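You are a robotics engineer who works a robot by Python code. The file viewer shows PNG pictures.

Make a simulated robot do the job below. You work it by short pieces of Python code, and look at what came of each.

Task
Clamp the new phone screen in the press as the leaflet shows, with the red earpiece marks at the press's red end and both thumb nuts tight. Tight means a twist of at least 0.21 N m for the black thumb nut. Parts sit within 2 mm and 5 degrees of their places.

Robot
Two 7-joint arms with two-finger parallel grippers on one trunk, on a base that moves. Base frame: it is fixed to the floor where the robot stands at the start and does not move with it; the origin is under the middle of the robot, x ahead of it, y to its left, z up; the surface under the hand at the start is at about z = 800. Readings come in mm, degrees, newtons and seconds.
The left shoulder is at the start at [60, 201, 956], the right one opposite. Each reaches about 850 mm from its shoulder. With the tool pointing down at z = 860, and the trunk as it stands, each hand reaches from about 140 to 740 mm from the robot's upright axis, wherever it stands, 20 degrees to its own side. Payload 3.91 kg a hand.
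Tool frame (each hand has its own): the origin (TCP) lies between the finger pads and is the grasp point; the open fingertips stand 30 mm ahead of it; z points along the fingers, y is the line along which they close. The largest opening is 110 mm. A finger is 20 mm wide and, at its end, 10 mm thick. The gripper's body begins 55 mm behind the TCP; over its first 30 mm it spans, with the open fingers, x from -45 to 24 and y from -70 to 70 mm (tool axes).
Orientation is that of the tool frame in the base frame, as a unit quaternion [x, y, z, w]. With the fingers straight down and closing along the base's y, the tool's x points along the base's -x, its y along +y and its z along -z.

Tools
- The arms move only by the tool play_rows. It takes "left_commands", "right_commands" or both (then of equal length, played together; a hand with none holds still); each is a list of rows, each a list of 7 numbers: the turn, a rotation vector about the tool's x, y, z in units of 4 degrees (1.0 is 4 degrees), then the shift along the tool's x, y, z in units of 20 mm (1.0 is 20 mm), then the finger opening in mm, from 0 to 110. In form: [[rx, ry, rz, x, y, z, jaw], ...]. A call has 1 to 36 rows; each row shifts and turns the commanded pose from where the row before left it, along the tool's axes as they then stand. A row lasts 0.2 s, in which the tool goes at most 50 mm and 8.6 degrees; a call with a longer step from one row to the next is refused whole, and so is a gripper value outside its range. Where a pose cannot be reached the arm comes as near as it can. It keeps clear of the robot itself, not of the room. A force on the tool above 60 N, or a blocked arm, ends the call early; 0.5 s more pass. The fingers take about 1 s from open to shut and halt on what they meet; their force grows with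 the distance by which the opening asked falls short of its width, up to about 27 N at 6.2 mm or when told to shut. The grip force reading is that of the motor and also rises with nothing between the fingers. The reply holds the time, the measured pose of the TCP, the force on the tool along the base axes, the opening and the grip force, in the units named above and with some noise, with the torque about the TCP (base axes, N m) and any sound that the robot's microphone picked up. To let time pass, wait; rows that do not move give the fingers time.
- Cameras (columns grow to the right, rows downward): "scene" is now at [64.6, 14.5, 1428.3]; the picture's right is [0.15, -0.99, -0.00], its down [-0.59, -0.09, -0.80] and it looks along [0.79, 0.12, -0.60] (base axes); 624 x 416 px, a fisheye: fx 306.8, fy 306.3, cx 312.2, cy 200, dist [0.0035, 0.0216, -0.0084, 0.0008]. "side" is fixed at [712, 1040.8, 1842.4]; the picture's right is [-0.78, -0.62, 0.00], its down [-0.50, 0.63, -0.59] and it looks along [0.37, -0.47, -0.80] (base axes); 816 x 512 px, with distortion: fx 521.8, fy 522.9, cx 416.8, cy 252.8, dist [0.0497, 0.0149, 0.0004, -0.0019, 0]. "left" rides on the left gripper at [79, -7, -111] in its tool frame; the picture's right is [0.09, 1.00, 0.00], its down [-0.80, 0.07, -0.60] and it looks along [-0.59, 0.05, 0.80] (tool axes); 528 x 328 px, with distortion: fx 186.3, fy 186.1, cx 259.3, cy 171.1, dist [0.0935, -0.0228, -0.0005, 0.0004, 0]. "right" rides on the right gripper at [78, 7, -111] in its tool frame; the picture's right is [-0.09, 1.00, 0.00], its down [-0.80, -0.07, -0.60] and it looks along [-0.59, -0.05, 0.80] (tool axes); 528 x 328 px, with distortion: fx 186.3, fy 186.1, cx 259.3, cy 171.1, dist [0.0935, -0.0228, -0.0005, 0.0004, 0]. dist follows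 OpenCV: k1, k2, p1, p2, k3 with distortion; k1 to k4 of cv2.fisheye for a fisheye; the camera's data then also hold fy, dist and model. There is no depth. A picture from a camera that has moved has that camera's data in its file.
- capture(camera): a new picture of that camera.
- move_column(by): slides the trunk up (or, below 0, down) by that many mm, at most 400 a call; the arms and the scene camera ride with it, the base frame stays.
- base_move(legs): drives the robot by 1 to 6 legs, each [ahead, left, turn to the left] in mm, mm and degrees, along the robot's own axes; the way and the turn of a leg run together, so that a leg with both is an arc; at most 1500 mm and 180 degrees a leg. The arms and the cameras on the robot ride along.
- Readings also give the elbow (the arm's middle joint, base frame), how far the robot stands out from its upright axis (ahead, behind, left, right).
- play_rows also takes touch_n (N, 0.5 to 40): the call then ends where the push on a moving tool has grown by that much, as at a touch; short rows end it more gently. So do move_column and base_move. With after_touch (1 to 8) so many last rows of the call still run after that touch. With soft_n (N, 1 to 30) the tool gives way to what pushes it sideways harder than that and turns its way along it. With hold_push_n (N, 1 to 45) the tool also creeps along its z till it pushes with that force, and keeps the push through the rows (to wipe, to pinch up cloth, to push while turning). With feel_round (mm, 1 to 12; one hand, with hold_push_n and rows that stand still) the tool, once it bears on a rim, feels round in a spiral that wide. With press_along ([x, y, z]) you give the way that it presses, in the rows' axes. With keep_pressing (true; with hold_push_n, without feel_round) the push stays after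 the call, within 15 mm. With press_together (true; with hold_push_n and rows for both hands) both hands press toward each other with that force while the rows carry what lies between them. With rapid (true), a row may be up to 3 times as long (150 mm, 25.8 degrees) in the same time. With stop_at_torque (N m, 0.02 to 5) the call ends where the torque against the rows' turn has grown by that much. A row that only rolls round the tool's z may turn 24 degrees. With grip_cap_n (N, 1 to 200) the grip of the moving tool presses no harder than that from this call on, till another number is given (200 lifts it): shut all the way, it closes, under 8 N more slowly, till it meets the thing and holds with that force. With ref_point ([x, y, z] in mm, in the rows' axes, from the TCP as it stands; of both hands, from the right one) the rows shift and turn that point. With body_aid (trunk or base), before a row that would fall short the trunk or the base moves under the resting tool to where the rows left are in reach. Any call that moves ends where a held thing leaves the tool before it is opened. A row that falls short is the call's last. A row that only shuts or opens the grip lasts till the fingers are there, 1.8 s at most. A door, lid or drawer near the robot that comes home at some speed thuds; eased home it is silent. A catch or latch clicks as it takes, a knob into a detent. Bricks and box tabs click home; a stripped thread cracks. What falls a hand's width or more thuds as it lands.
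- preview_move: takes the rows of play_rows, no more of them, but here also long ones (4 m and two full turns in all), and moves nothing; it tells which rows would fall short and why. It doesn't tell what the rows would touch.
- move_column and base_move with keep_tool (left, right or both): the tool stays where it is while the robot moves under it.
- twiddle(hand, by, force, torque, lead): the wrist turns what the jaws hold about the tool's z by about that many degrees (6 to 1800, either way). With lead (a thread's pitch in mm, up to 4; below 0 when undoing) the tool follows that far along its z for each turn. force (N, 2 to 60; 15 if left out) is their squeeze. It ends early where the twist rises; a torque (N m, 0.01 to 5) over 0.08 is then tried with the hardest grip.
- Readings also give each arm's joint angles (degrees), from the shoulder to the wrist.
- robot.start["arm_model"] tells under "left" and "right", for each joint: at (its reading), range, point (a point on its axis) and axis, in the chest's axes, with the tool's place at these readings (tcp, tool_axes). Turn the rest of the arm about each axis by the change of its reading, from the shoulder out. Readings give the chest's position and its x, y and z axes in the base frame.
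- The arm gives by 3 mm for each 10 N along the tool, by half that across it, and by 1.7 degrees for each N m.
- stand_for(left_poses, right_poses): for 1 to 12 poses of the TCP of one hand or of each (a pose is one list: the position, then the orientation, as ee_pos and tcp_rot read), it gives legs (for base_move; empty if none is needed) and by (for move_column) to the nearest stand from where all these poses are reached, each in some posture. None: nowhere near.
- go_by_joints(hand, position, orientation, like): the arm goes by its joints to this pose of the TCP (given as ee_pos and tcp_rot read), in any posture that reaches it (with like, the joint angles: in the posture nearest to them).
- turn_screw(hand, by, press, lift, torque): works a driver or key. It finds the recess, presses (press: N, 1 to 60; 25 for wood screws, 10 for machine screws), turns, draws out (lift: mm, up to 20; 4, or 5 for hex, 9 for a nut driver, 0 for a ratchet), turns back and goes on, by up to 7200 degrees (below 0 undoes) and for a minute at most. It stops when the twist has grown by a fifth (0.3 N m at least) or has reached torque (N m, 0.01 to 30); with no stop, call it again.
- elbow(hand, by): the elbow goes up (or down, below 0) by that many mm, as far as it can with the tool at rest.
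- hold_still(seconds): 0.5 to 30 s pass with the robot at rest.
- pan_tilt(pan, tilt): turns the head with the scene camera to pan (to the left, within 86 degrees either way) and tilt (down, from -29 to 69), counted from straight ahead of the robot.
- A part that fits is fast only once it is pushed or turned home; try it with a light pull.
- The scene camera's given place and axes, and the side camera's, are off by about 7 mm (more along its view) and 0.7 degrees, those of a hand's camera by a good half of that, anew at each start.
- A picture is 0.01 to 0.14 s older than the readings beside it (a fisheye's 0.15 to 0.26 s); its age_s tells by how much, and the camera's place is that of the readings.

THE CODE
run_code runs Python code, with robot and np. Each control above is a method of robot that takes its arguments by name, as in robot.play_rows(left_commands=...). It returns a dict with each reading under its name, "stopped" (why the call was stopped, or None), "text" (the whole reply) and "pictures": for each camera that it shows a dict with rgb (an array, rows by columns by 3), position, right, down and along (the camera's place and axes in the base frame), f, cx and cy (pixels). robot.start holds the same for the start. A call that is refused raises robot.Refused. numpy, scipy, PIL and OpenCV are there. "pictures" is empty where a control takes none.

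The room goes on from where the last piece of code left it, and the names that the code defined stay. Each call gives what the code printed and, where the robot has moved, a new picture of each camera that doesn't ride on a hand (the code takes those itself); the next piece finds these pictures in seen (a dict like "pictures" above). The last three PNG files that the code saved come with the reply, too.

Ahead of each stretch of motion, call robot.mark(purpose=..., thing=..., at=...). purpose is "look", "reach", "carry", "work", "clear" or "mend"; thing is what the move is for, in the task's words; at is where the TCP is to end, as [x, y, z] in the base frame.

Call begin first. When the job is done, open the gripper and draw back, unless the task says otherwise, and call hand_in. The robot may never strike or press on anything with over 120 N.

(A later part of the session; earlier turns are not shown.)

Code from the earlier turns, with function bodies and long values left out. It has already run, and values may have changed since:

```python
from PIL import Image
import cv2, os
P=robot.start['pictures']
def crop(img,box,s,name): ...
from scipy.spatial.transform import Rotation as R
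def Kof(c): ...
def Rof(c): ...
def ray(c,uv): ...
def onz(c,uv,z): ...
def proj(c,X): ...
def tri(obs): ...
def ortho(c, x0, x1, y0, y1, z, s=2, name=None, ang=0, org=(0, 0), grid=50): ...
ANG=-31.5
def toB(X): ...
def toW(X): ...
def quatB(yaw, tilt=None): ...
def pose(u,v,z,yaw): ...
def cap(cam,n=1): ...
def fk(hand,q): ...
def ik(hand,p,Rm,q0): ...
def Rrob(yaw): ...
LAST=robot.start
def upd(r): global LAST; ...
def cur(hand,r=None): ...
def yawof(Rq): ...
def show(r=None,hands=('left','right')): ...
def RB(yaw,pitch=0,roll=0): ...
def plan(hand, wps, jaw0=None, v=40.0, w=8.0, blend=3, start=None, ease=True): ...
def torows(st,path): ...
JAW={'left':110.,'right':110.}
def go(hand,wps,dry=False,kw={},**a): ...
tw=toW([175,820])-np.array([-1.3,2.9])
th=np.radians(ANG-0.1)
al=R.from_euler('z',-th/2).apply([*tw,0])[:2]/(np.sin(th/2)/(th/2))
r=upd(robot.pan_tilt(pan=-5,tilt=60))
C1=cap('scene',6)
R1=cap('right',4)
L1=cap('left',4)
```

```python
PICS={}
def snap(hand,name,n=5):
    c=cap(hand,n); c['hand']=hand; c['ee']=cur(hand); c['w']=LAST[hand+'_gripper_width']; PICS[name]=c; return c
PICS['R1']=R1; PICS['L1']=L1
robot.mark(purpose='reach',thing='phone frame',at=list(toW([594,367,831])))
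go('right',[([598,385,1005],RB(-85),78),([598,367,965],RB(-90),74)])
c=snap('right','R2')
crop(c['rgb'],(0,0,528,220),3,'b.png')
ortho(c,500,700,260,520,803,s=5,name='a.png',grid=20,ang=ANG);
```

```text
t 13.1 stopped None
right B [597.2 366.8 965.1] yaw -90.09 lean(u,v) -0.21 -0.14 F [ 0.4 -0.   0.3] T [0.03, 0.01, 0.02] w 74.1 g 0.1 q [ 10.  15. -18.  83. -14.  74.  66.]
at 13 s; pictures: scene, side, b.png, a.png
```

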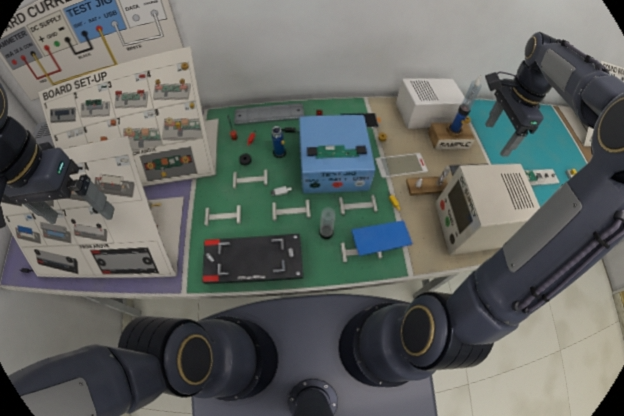

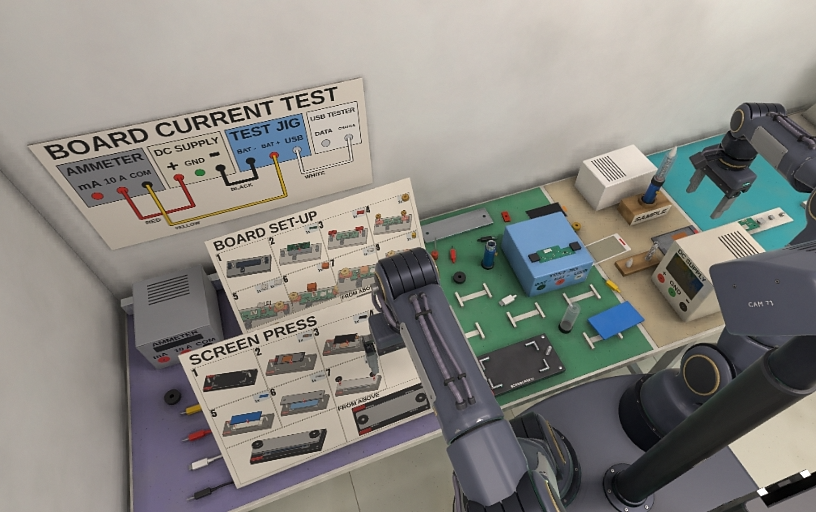

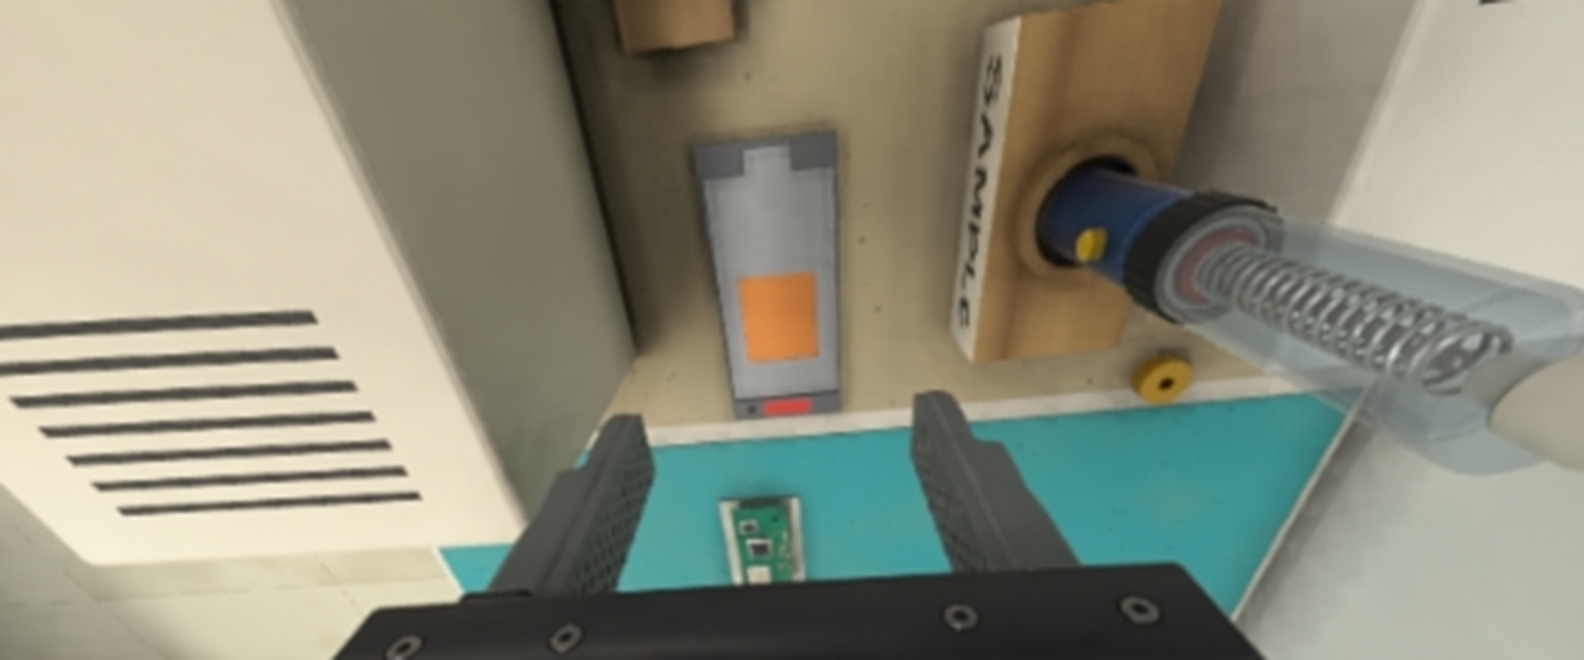

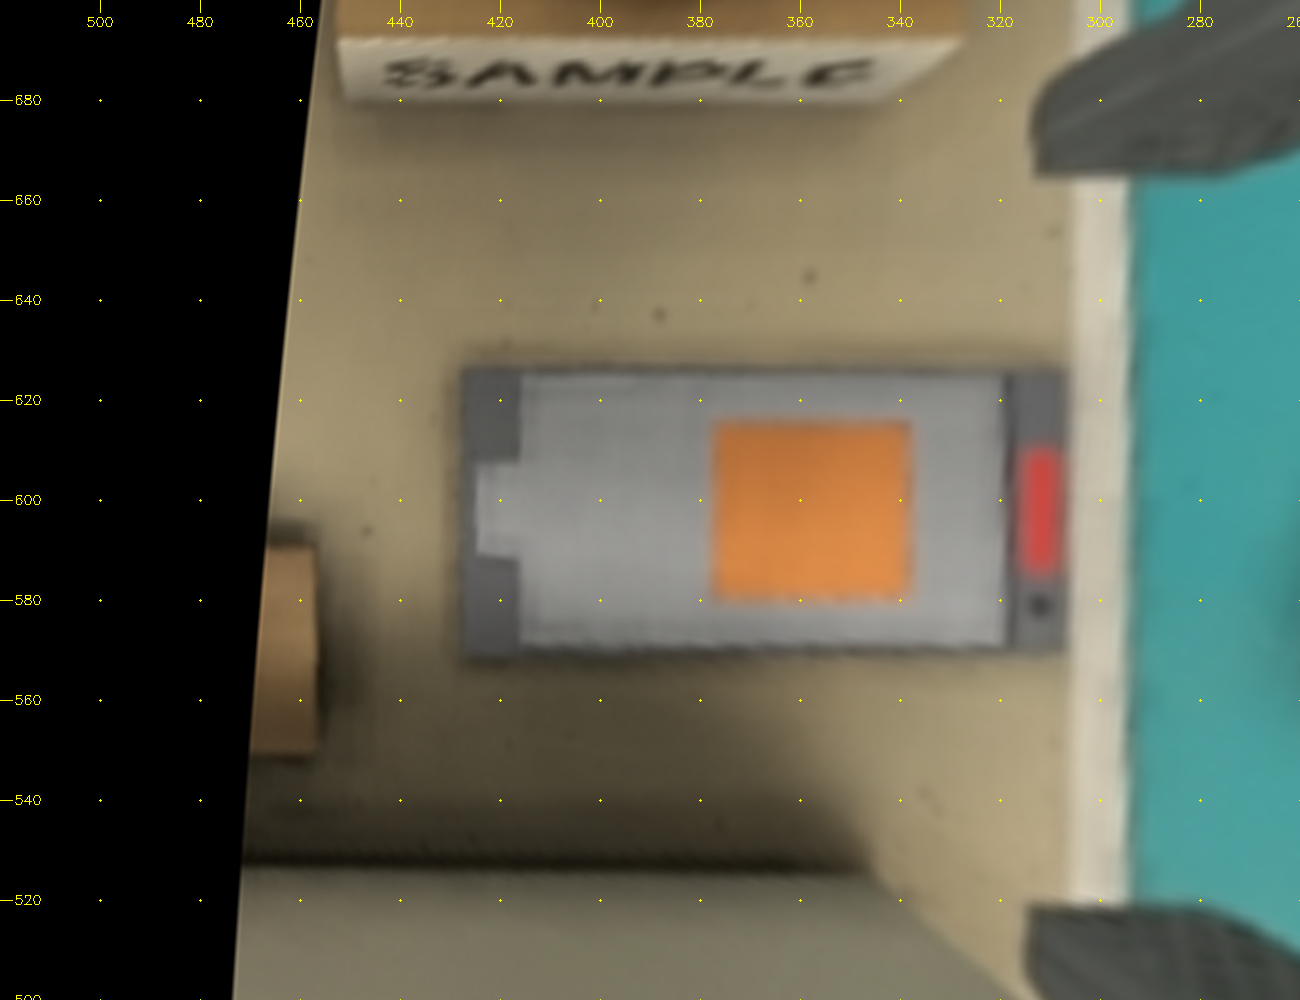

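```python
def nominal(hand):
    s=1 if hand=='left' else -1
    Rm=np.array([[0.0885*s,0.9961,0],[-0.8010,0.0712*s,-0.5944],[-0.5921,0.0526*s,0.8041]]).T
    return np.array([78.6,-7.0*s,-111.0]),R.from_matrix(Rm)
NOM={h:nominal(h) for h in('left','right')}
MNT={h:nominal(h) for h in('left','right')}
def toolcam(c,mnt=None):
    t,q=mnt or MNT[c['hand']]; d=dict(c); m=q.as_matrix()
    d.update(position=t,right=m[:,0],down=m[:,1],along=m[:,2]); return d
def eeof(c):
    t,q=NOM[c['hand']]; Rq=R.from_matrix(Rof(c))*q.inv(); return c['position']-Rq.apply(t),Rq
def wcam(c,mnt=None):
    t,q=mnt or MNT[c['hand']]; p,Rq=eeof(c); m=(Rq*q).as_matrix(); d=dict(c)
    d.update(position=p+Rq.apply(t),right=m[:,0],down=m[:,1],along=m[:,2]); return d
def tortho(c,x0,x1,y0,y1,z,s=8,name=None,grid=10):
    # tool frame picture: up=+x, right=+y
    d=toolcam(c); xs=np.arange(x1,x0,-1/s); ys=np.arange(y0,y1,1/s); Y,X=np.meshgrid(ys,xs)
    uv=proj(d,np.stack([X,Y,np.full(X.shape,float(z))],-1)).astype(np.float32).reshape(*X.shape,2)
    im=cv2.remap(np.ascontiguousarray(c['rgb']),uv[...,0],uv[...,1],cv2.INTER_CUBIC)
    if grid:
        for x in np.arange(np.ceil(x0/grid)*grid,x1,grid):
            r=int(round((x1-x)*s)); cv2.putText(im,str(int(x)),(2,r+4),0,0.45,(255,255,0),1)
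            for y in np.arange(np.ceil(y0/grid)*grid,y1,grid):
                q=int(round((y-y0)*s)); cv2.circle(im,(q,r),1,(255,255,0),-1); cv2.putText(im,str(int(y)),(q-10,14),0,0.45,(255,255,0),1)
    if name: Image.fromarray(im).save(name)
    return im
Rs=dict(P['right']); Rs['hand']='right'; Rs['w']=109.8; Rs['ee']=cur('right',robot.start); PICS['R0']=Rs
Image.fromarray(np.vstack([tortho(PICS[k],-25,20,-80,80,30,s=9) for k in('R0','R1','R2')])).save('a.png')
for k in('R0','R1','R2'):
    c=PICS[k]; p,q=eeof(c); print(k,toB(p),toB(c['ee'][0]),np.degrees((q.inv()*c['ee'][1]).as_rotvec()).round(2).tolist())
cs=[robot.capture(camera='right')['pictures']['right'] for _ in range(6)]
for c in cs: print(c['position'],c['along'].tolist())
```

```text
R0 [ 442.1   56.  1037.8] [ 441.6   56.7 1037.1] [-0.04, 0.09, -0.1]
R1 [ 581.7  632.1 1038.2] [ 581.   633.7 1036.7] [0.06, -0.02, -0.07]
R2 [598.7 365.1 967.2] [597.2 366.8 965.1] [0.09, -0.13, 0.02]
[ 748.6   61.7 1078.2] [-0.3565, -0.4762, -0.8039]
[ 748.6   61.7 1078.2] [-0.3565, -0.4762, -0.8039]
[ 748.6   61.7 1078.2] [-0.3565, -0.4762, -0.8039]
[ 748.6   61.7 1078.2] [-0.3565, -0.4762, -0.8039]
[ 748.6   61.7 1078.2] [-0.3565, -0.4762, -0.8039]
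[ 748.6   61.7 1078.2] [-0.3565, -0.4762, -0.8039]
at 13 s; pictures: a.png
```

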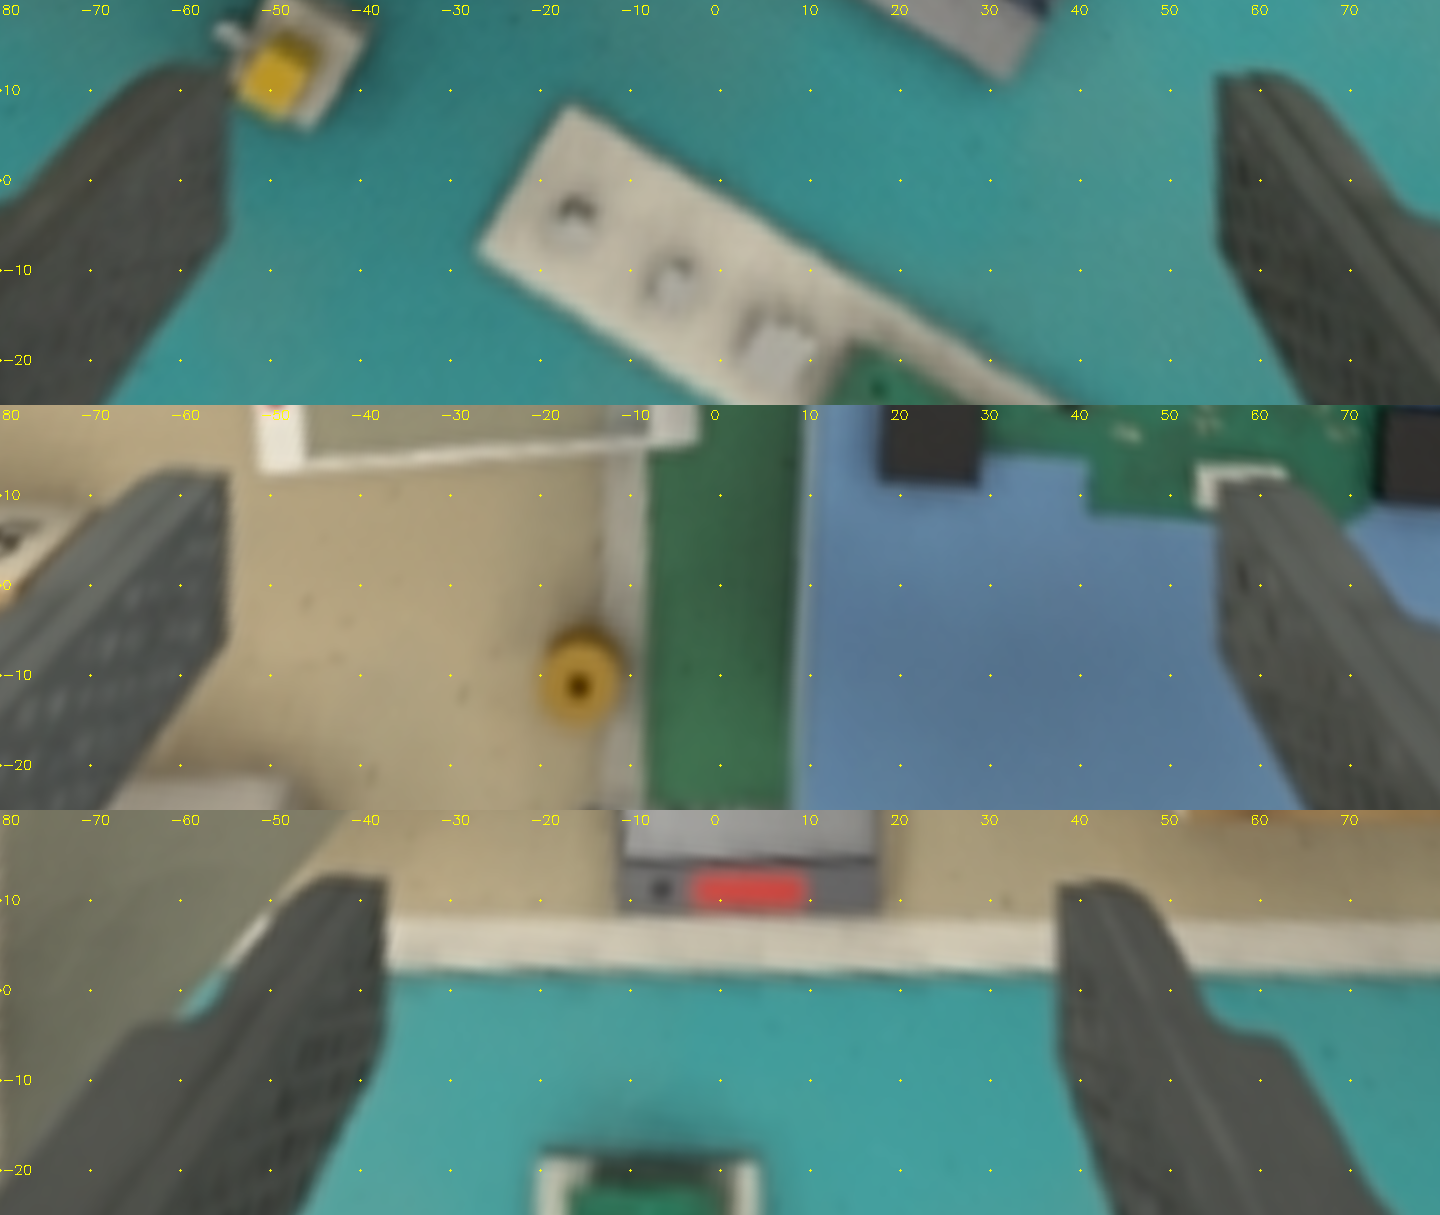

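```python
def corr(hand,dx,dy,dz,rz):
    t,q=NOM[hand]; Z=R.from_euler('z',rz,degrees=True); MNT[hand]=(Z.apply(t+[dx,dy,dz]),Z*q)
corr('right',-2.6,-0.25,0,-0.46)
c=PICS['R2']; d=toolcam(c)
print('rail',onz(d,[(372/3,610/3),(1185/3,565/3)],-55))
crop(c['rgb'],(0,0,528,328),2.5,'a.png')
X,e=tri([(wcam(PICS['R1']),(330/3,203/3)),(C1,(462,166))]); print(toB(X),e)
print(toB(onz(wcam(c),[(275/3,0),(520/3,525/3)],934)))
print('frame',toB(onz(wcam(c),np.array([(694,146),(835,131),(841,412),(735,419)])/3-0.33,803)))
crop(cap('side',3)['rgb'],(660,90,816,260),6,'b.png')
```

```text
rail [[ 22.9 -53.7 -55. ]
 [ 22.4  54.1 -55. ]]
[527.1 490.5 943. ] [4.8, 4.8]
[[514.4 458.1 934. ]
 [513.3 336.8 934. ]]
frame [[569.  424.7 803. ]
 [625.5 424.9 803. ]
 [626.8 303.8 803. ]
 [569.5 304.3 803. ]]
at 13 s; pictures: a.png, b.png
```

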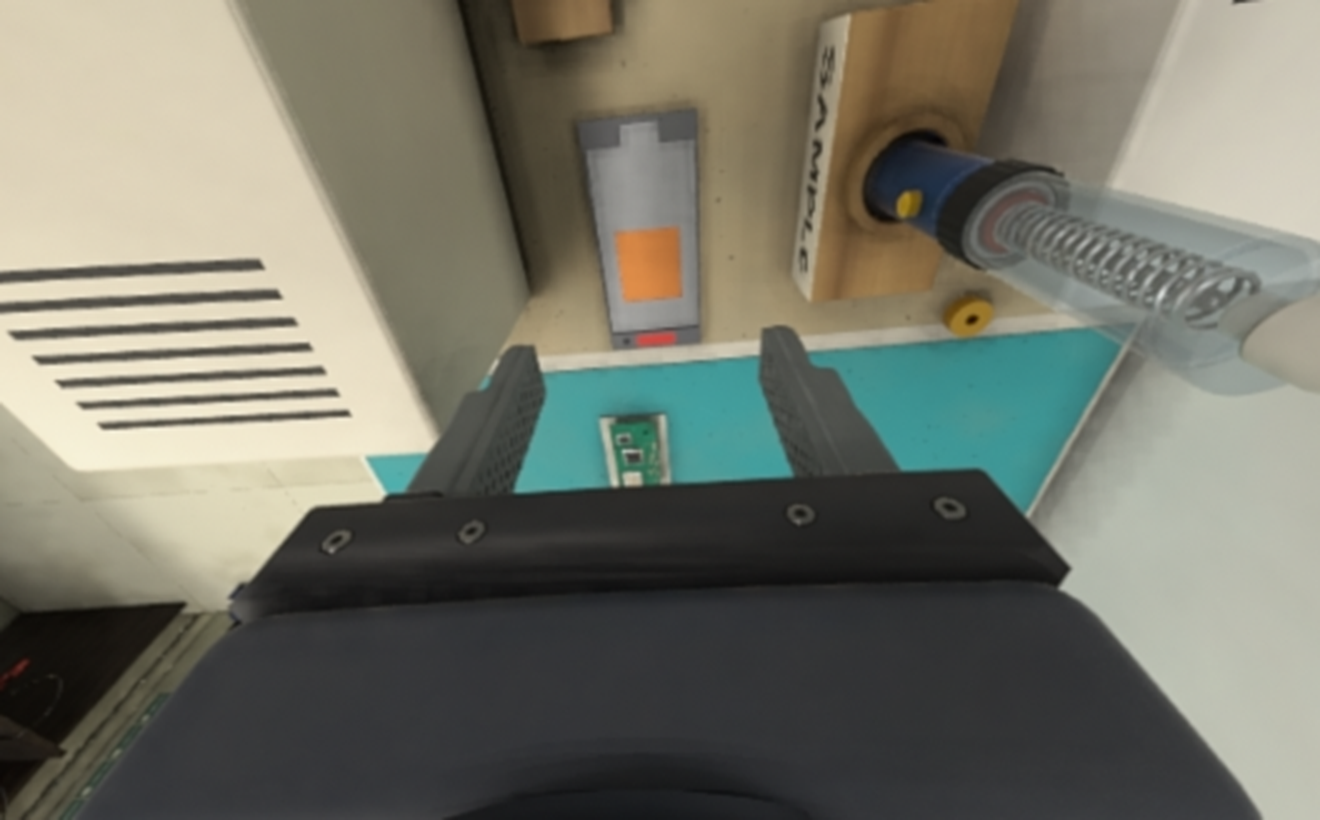

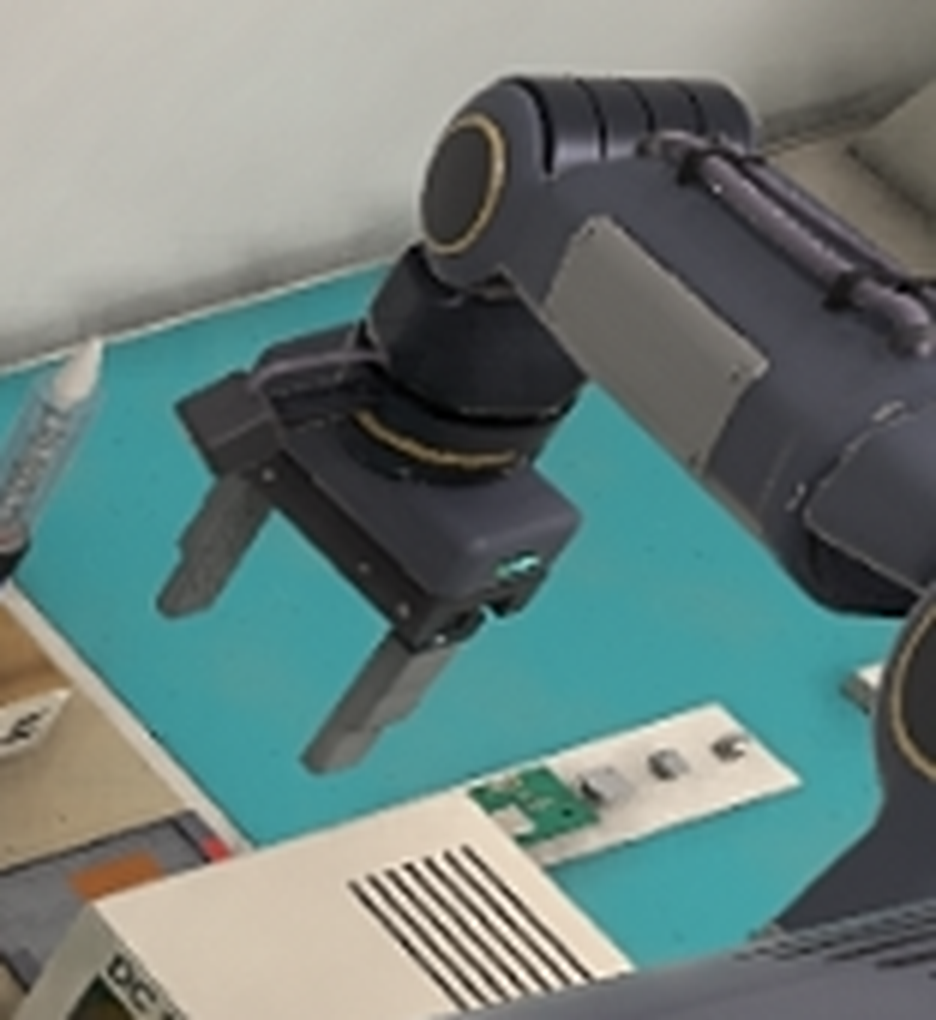

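```python
go('right',[([596.5,366.2,846],RB(-89.7),72)],v=30)
c=snap('right','R3')
crop(c['rgb'],(0,0,528,220),3,'b.png')
p,q=eeof(c); print(toB(p))
tortho(c,-50,85,-60,60,p[2]-804,s=8,name='a.png');
```

```text
t 15.1 stopped None
right B [598.4 367.9 846.3] yaw -89.68 lean(u,v) -0.14 0.21 F [ 0.7 -0.2  0.3] T [0.01, 0.0, 0.02] w 71.9 g 0.1 q [ 15.  24. -19.  93. -12.  54.  64.]
[596.6 366.4 847.1]
at 15 s; pictures: scene, side, b.png, a.png
```

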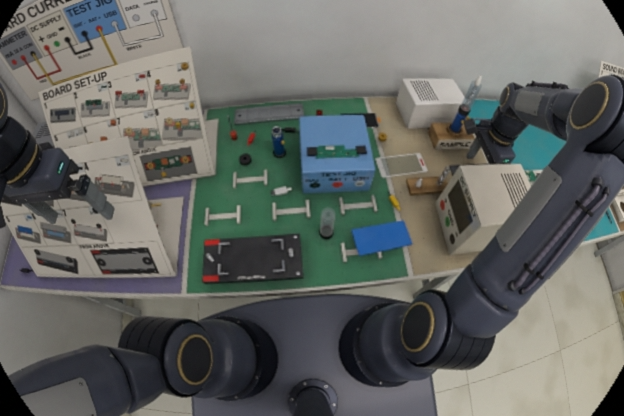

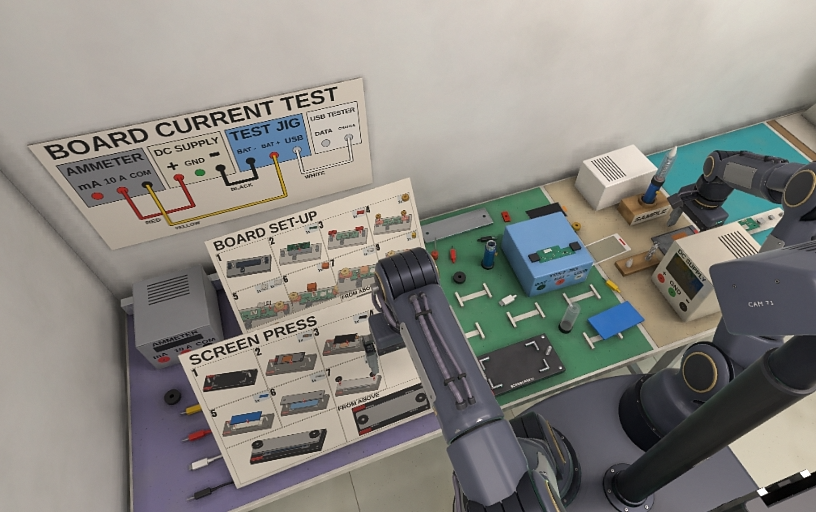

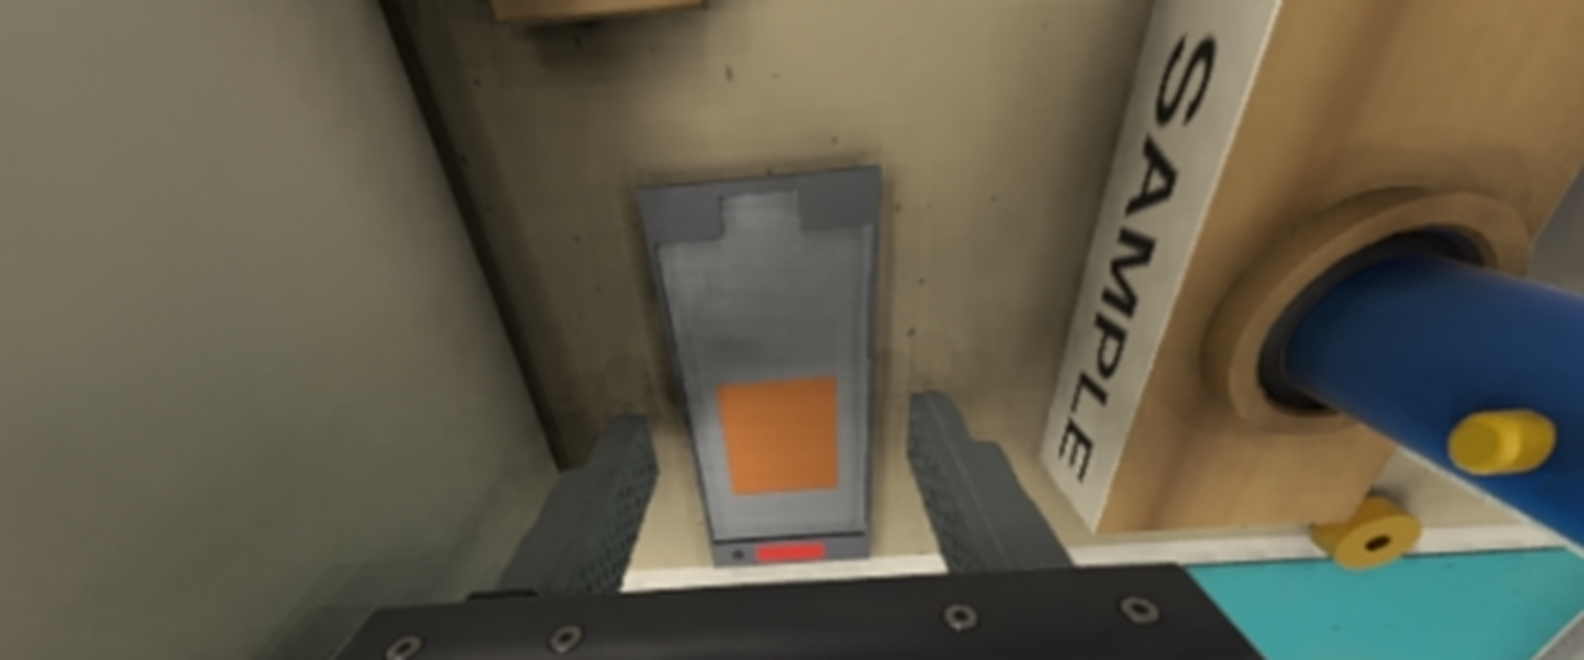

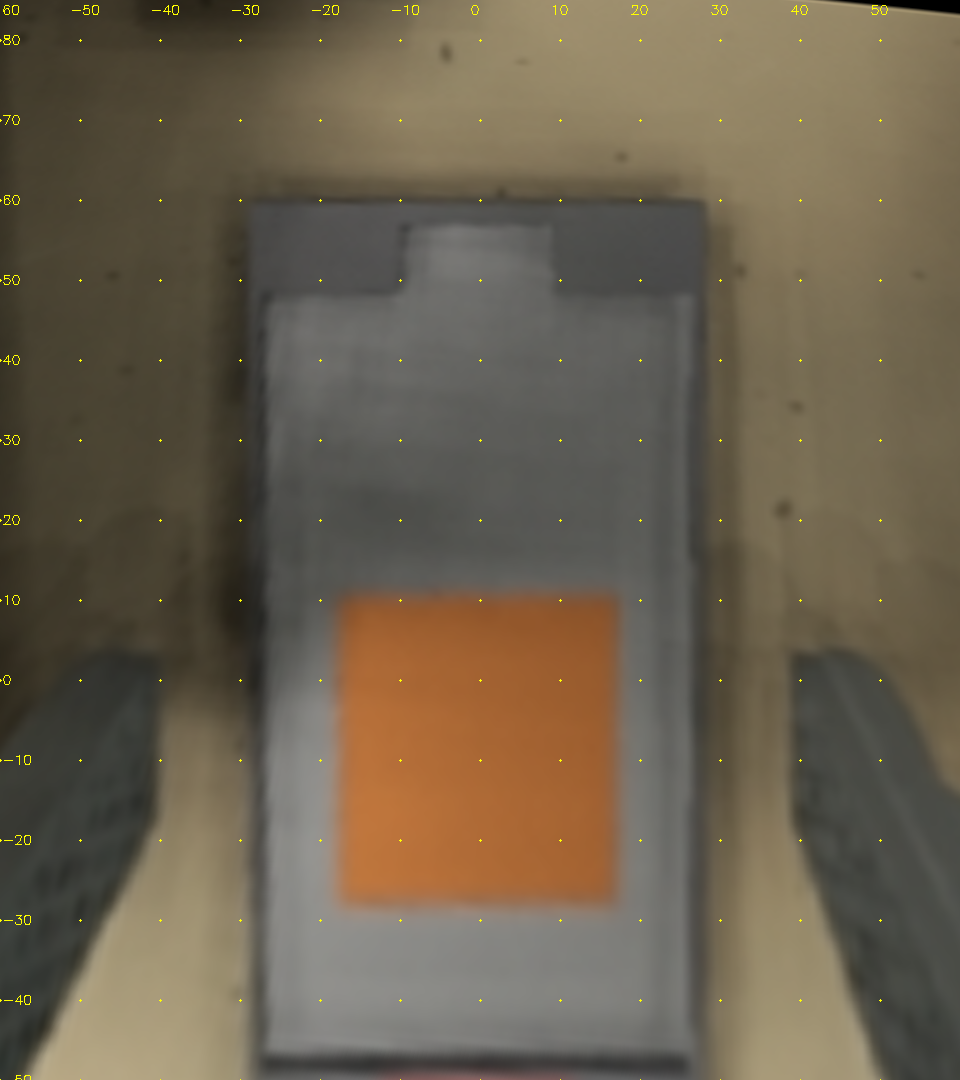

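```python
print(LAST['pictures'].keys())
if 'right' in LAST['pictures']:
    c=dict(LAST['pictures']['right']); c['hand']='right'; print(toB(eeof(c)[0]))
def rows(hand,steps,**kw):
    # steps: (dx,dy,dz mm, rz deg, jaw) in tool axes; optional rx,ry
    rr=[[ (s[5]/4 if len(s)>5 else 0),(s[6]/4 if len(s)>6 else 0),s[3]/4,s[0]/20,s[1]/20,s[2]/20,s[4]] for s in steps]
    r=upd(robot.play_rows(**{hand+'_commands':[list(map(float,x)) for x in rr]},**kw)); JAW[hand]=steps[-1][4]; show(r,(hand,)); return r
r=rows('right',[(0,0,5,0,70),(0,0,5,0,68),(0,0,2.5,0,66)]+[(0,0,1,0,66)]*9,touch_n=2.5)
print(r['text'])
```

```text
dict_keys([])
t 17.5 stopped stopped in row 10 (right hand): the force on the tool changed by as much as was asked; the commanded pose now lies on the row's line, as far along as the tool got
right B [597.5 367.3 831. ] yaw -89.52 lean(u,v) 0.10 -0.06 F [-0.1  0.2 -0.1] T [-0.03, -0.01, 0.04] w 66.2 g 0.0 q [ 16.  25. -19.  94. -11.  51.  64.]
clock: 17.5
left_ee_pos: [959.3, 757.6, 1069.6]
left_tcp_rot: [0.269, 0.963, 0.001, -0.001]
left_contact_force: [-0.2, -0.1, 0.1]
left_torque: [-0.01, -0.02, 0.03]
left_gripper_width: 110.2
left_grasp_force: 0.1
left_joint angles: [-5.0, -21.2, -5.2, 105.7, -22.0, 95.1, -1.9]
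left_elbow: [680.7, 909.0, 1248.1]
right_ee_pos: [701.4, 1.0, 831.0]
right_tcp_rot: [0.87, 0.492, 0.0, 0.001]
right_contact_force: [0.0, 0.2, -0.1]
right_torque: [-0.03, -0.01, 0.04]
right_gripper_width: 66.2
right_grasp_force: 0.0
right_joint angles: [15.7, 25.2, -18.9, 94.1, -11.3, 51.4, 64.0]
right_elbow: [565.0, 207.3, 1230.1]
right joints allow a turn about the tool's z of: [160.0, -260.0]
trunk travel left (down, up): [-400.0, 190.0]
robot x, y, heading: [574.6, 602.0, -31.1]
stands out: [476.0, 287.0, 400.0, 501.0]
chest position: [574.7, 603.0, 955.2]
chest axes: [[0.8556, -0.5176, -0.001], [0.5176, 0.8556, 0.0002], [0.0007, -0.0007, 1.0]]
head pan, tilt: [-4.9, 60.1]
stopped in row 10 (right hand): the force on the tool changed by as much as was asked; the commanded pose now lies on the row's line, as far along as the tool got
at 18 s; pictures: scene, side
```

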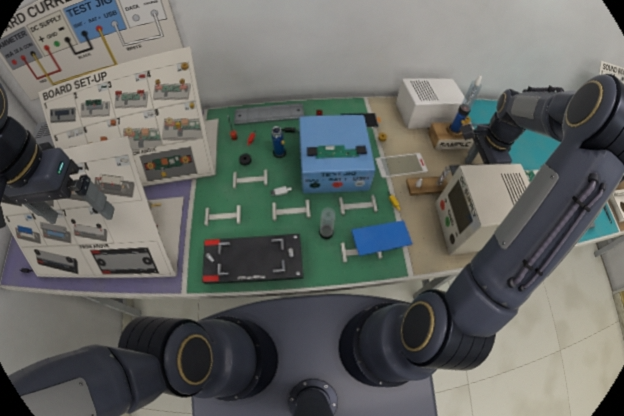

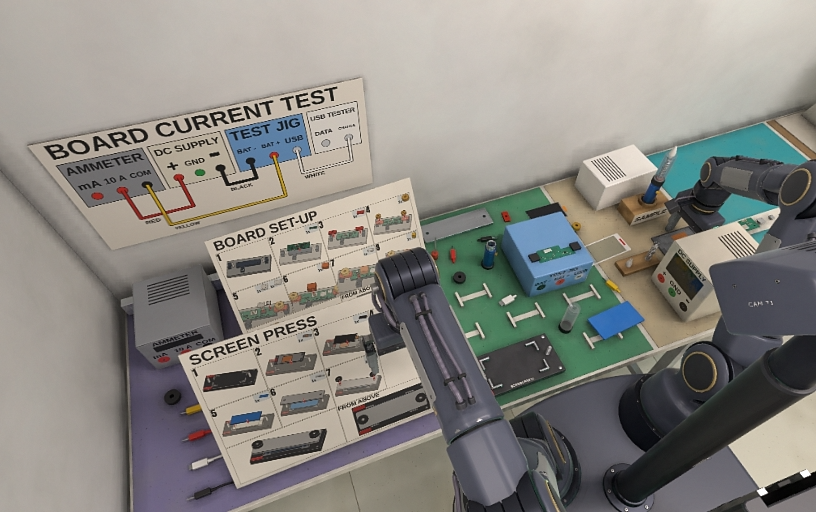

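```python
r=rows('right',[(0,0,0,0,0)],grip_cap_n=12)
c=snap('right','R4'); print(toB(eeof(c)[0]))
crop(c['rgb'],(130,20,400,220),5,'b.png')
tortho(c,-50,85,-60,60,26,s=8,name='a.png');
```

```text
t 18.9 stopped None
right B [597.8 367.8 831.2] yaw -89.58 lean(u,v) -0.10 0.06 F [ 0.4  0.1 -0.4] T [0.01, 0.03, 0.0] w 57.7 g 10.1 q [ 16.  25. -19.  94. -11.  52.  64.]
[596.6 366.4 831.4]
at 19 s; pictures: scene, side, b.png, a.png
```

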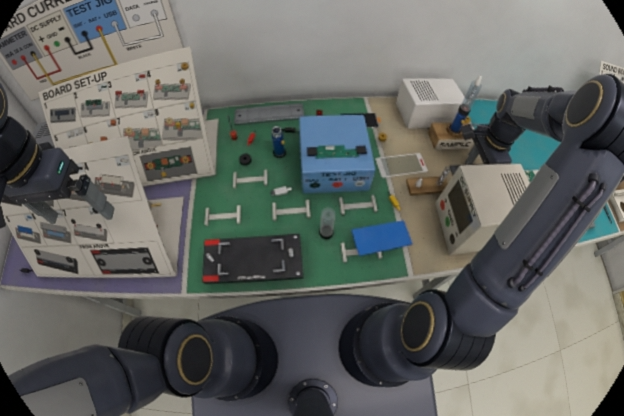

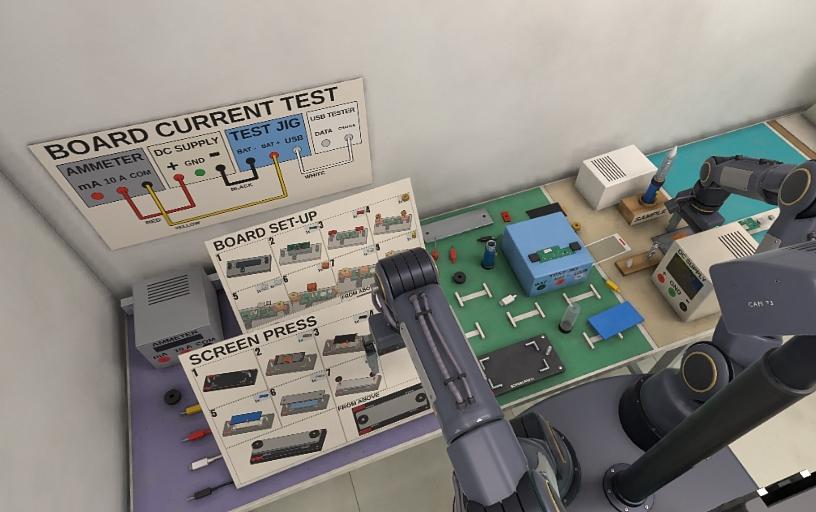

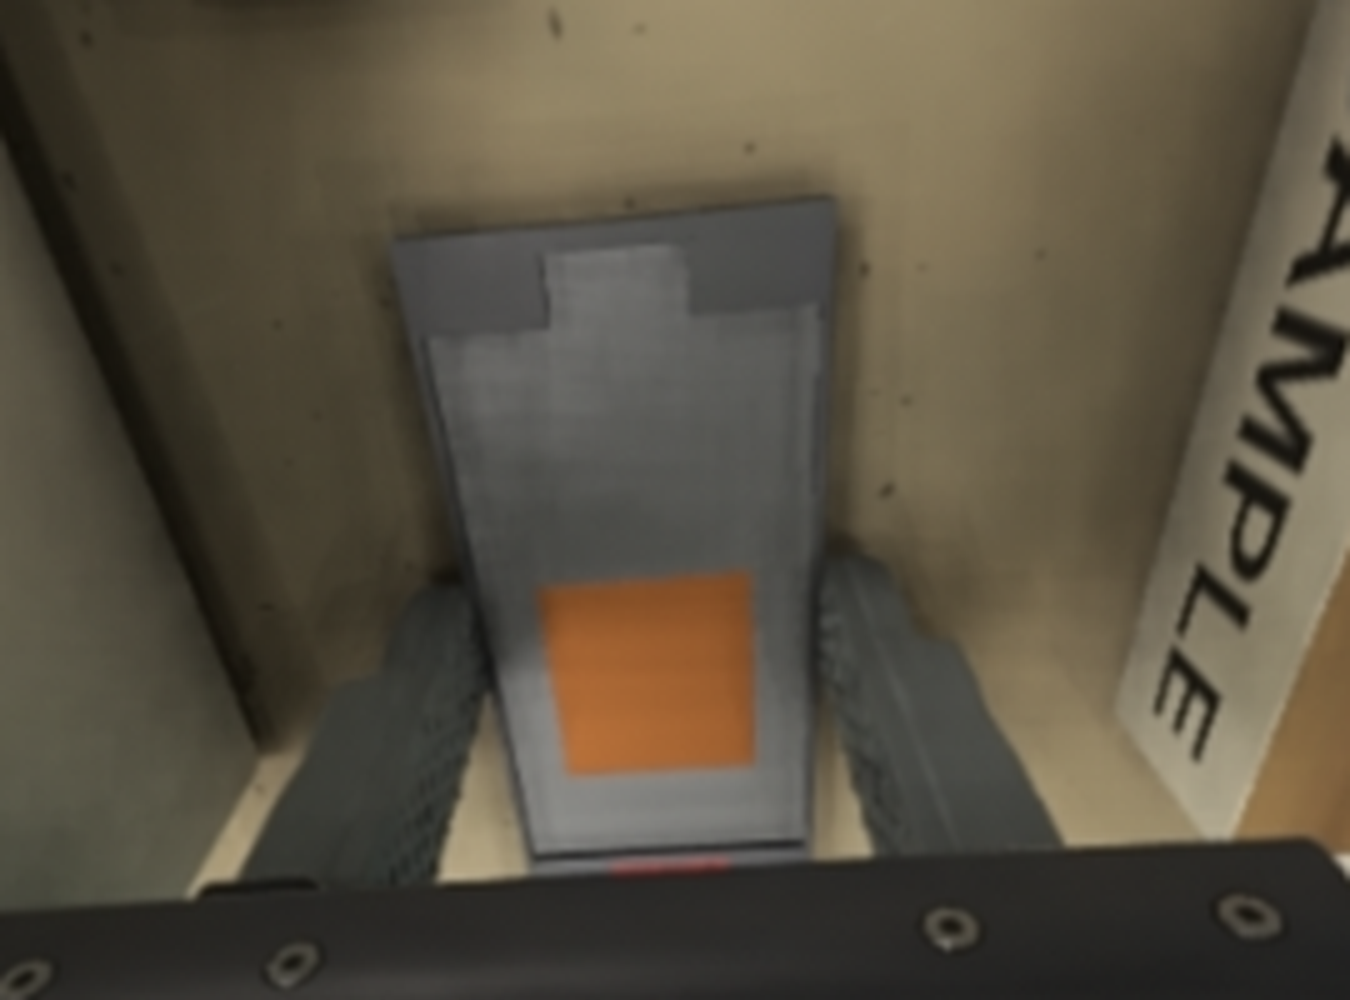

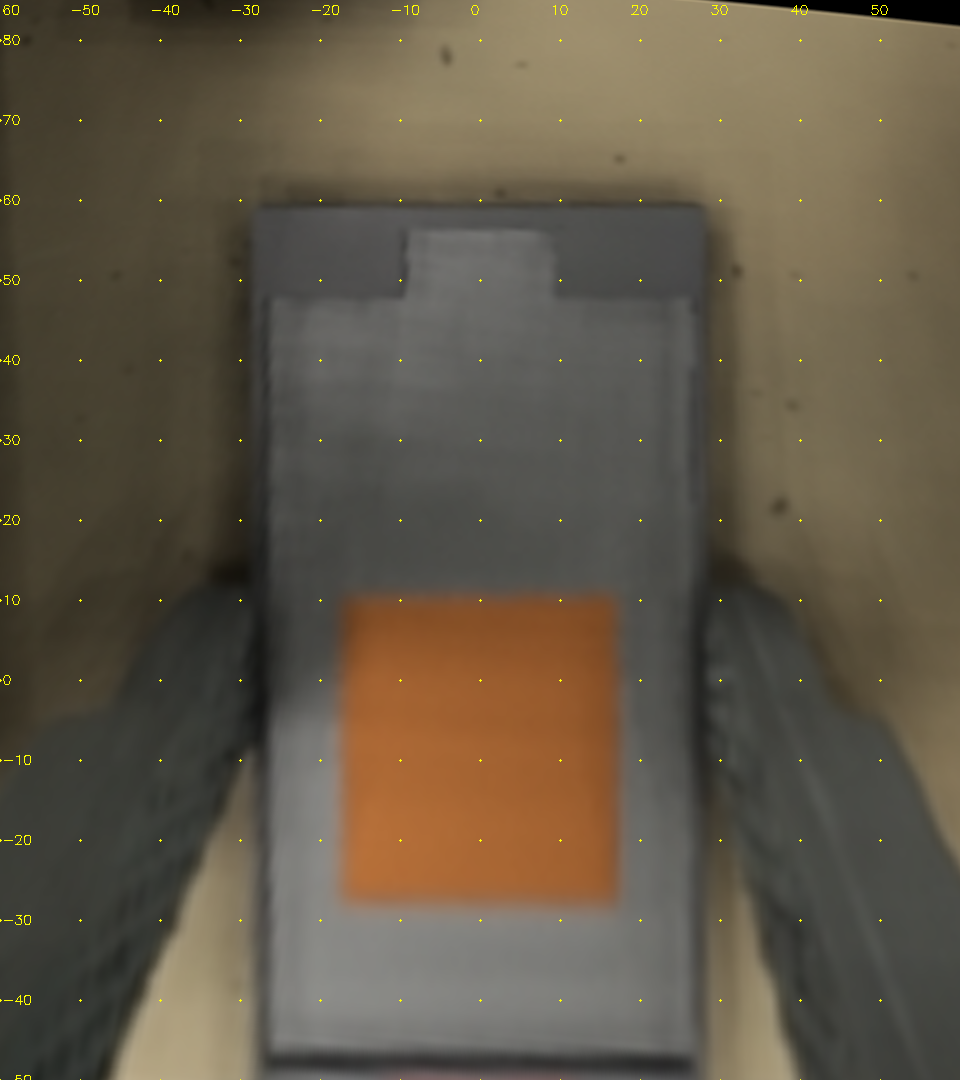

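```python
robot.mark(purpose='carry',thing='phone frame',at=list(toW([426,908,840])))
wps=[([597,367,1010],RB(-89.6),0,32),([585,560,1005],RB(-20),0),([450,830,950],RB(75),0),([426,905,915],RB(90),0,25),([426,908,895],RB(90),0,15)]
st,path=go('right',wps,dry=True)
print(len(path))
r=go('right',wps)
c=snap('right','R5'); print(toB(eeof(c)[0]))
crop(c['rgb'],(0,0,528,220),3,'b.png')
ortho(wcam(c),360,500,780,1040,809,s=6,name='a.png',grid=10,ang=ANG);
```

```text
34 rows every row is in reach
34
t 26.7 stopped None
right B [426.2 908.  895. ] yaw 89.81 lean(u,v) 0.17 0.30 F [ 0.4  0.3 -0.5] T [0.03, 0.03, 0.0] w 57.7 g 10.8 q [-39.  36.  26. 109. -28.  60.  -7.]
[426.1 906.4 896.3]
at 27 s; pictures: scene, side, b.png, a.png
```

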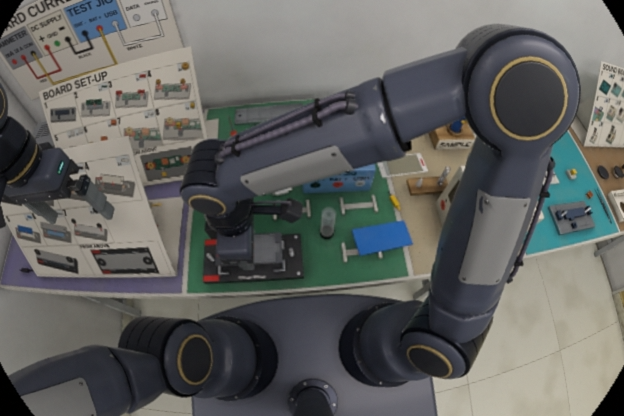

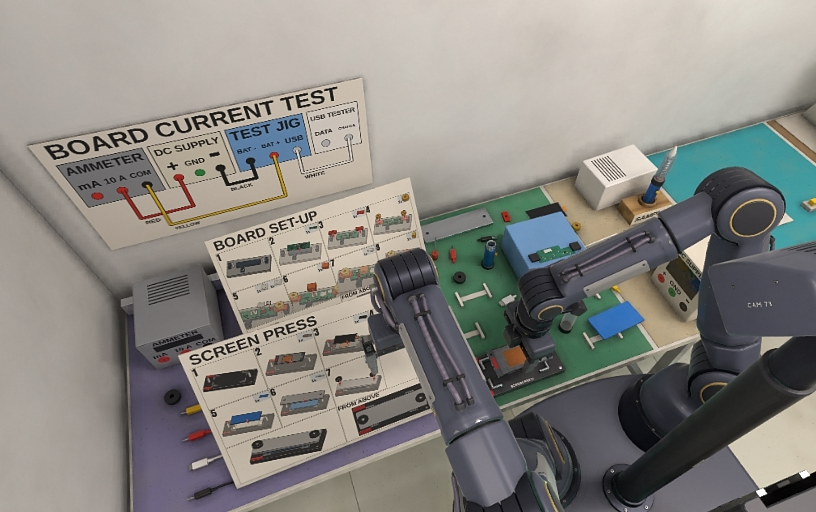

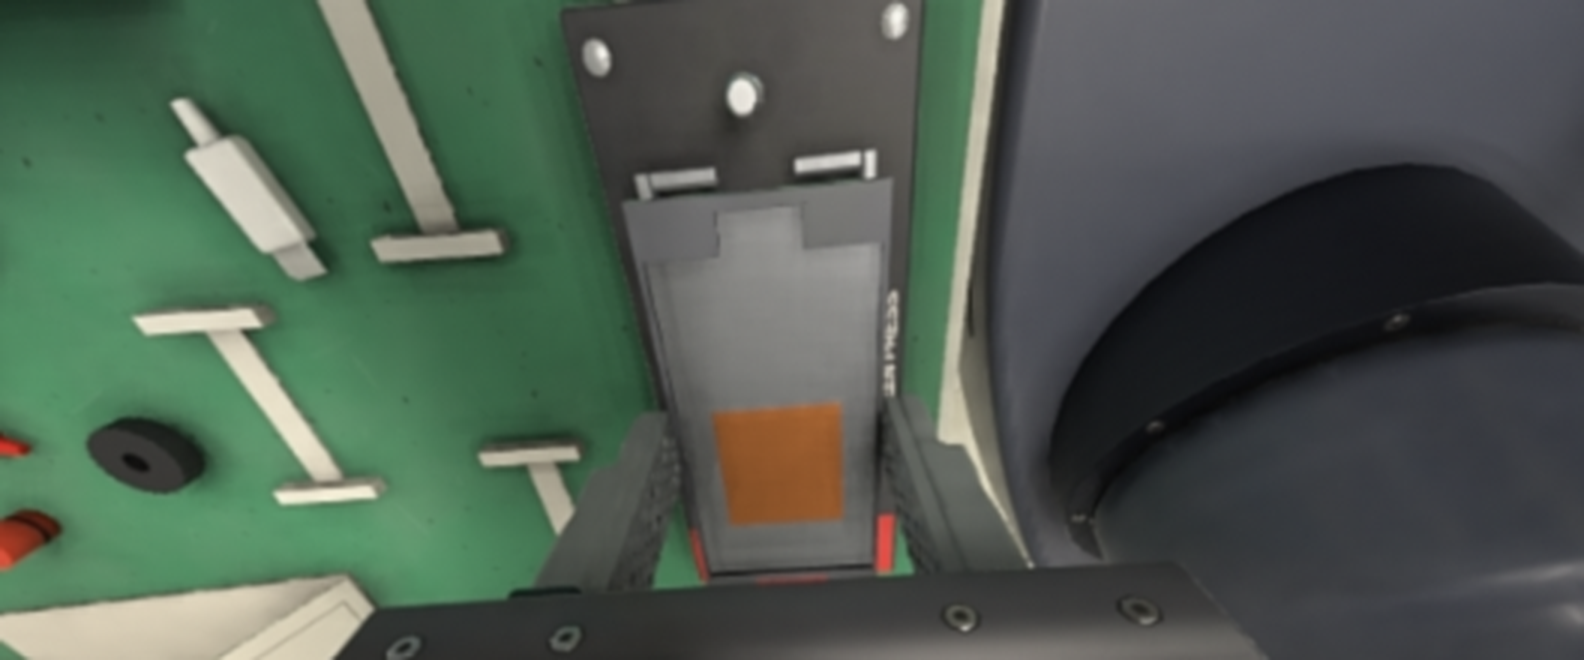

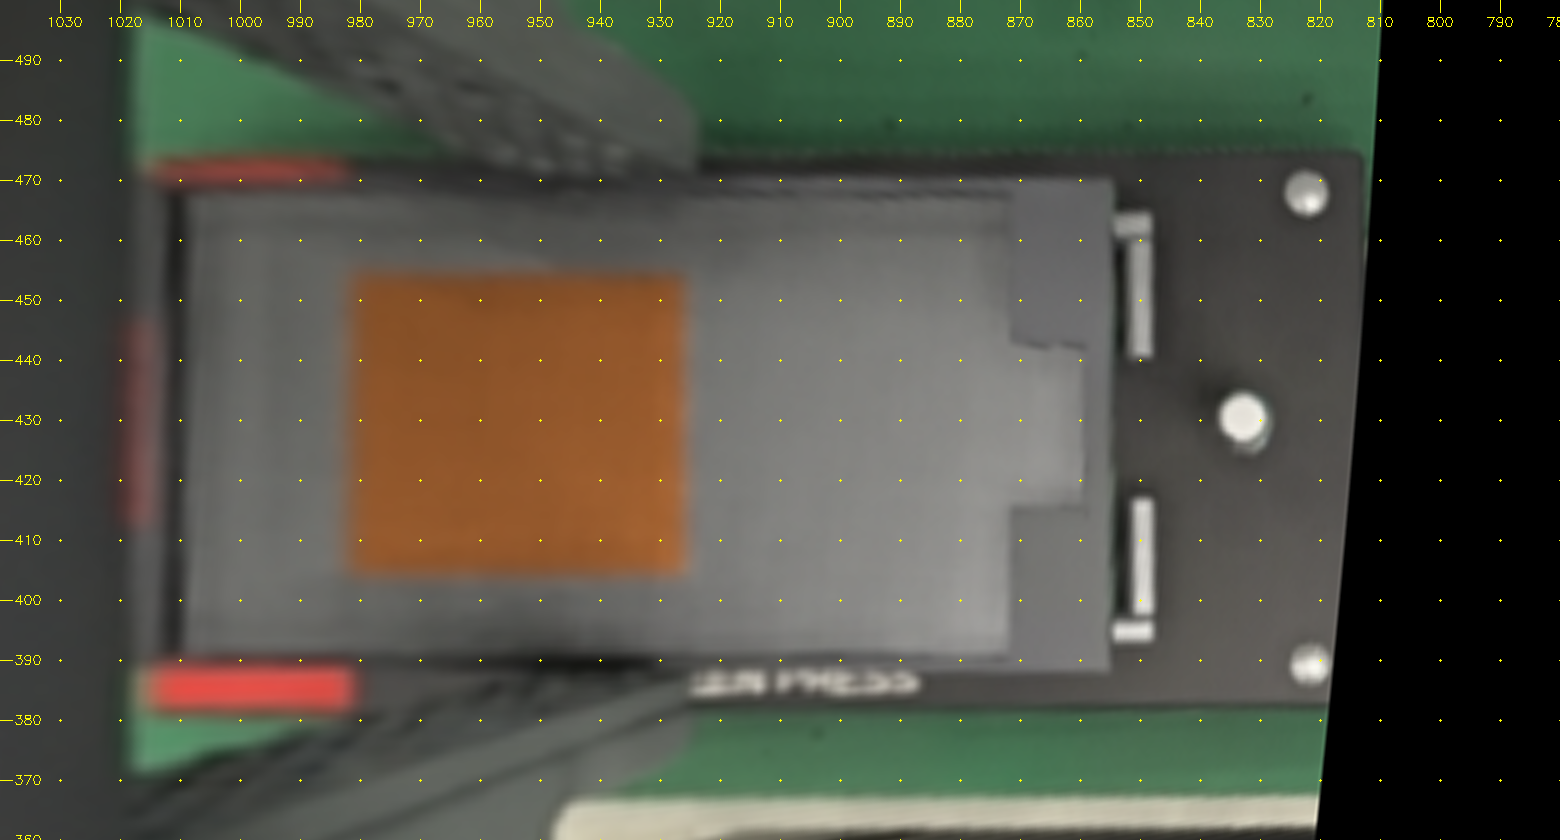

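```python
print(yawof(eeof(c)[1]))
go('right',[([428.3,913,851],RB(90.1),0)],v=12,blend=2)
c=snap('right','R6'); print(toB(eeof(c)[0]),yawof(eeof(c)[1]))
crop(c['rgb'],(150,0,380,210),6,'b.png')
tortho(c,0,95,-55,55,36,s=12,name='a.png',grid=5);
```

```text
89.79888652177198
t 28.4 stopped None
right B [428.4 911.4 851. ] yaw 90.17 lean(u,v) 0.10 -0.06 F [ 0.6 -1.2  2.2] T [0.08, -0.04, -0.02] w 57.6 g 10.9 q [-40.  41.  23. 111. -32.  53.  -5.]
[428.8 911.4 851.4] 90.20673850054442
at 28 s; pictures: scene, side, b.png, a.png
```

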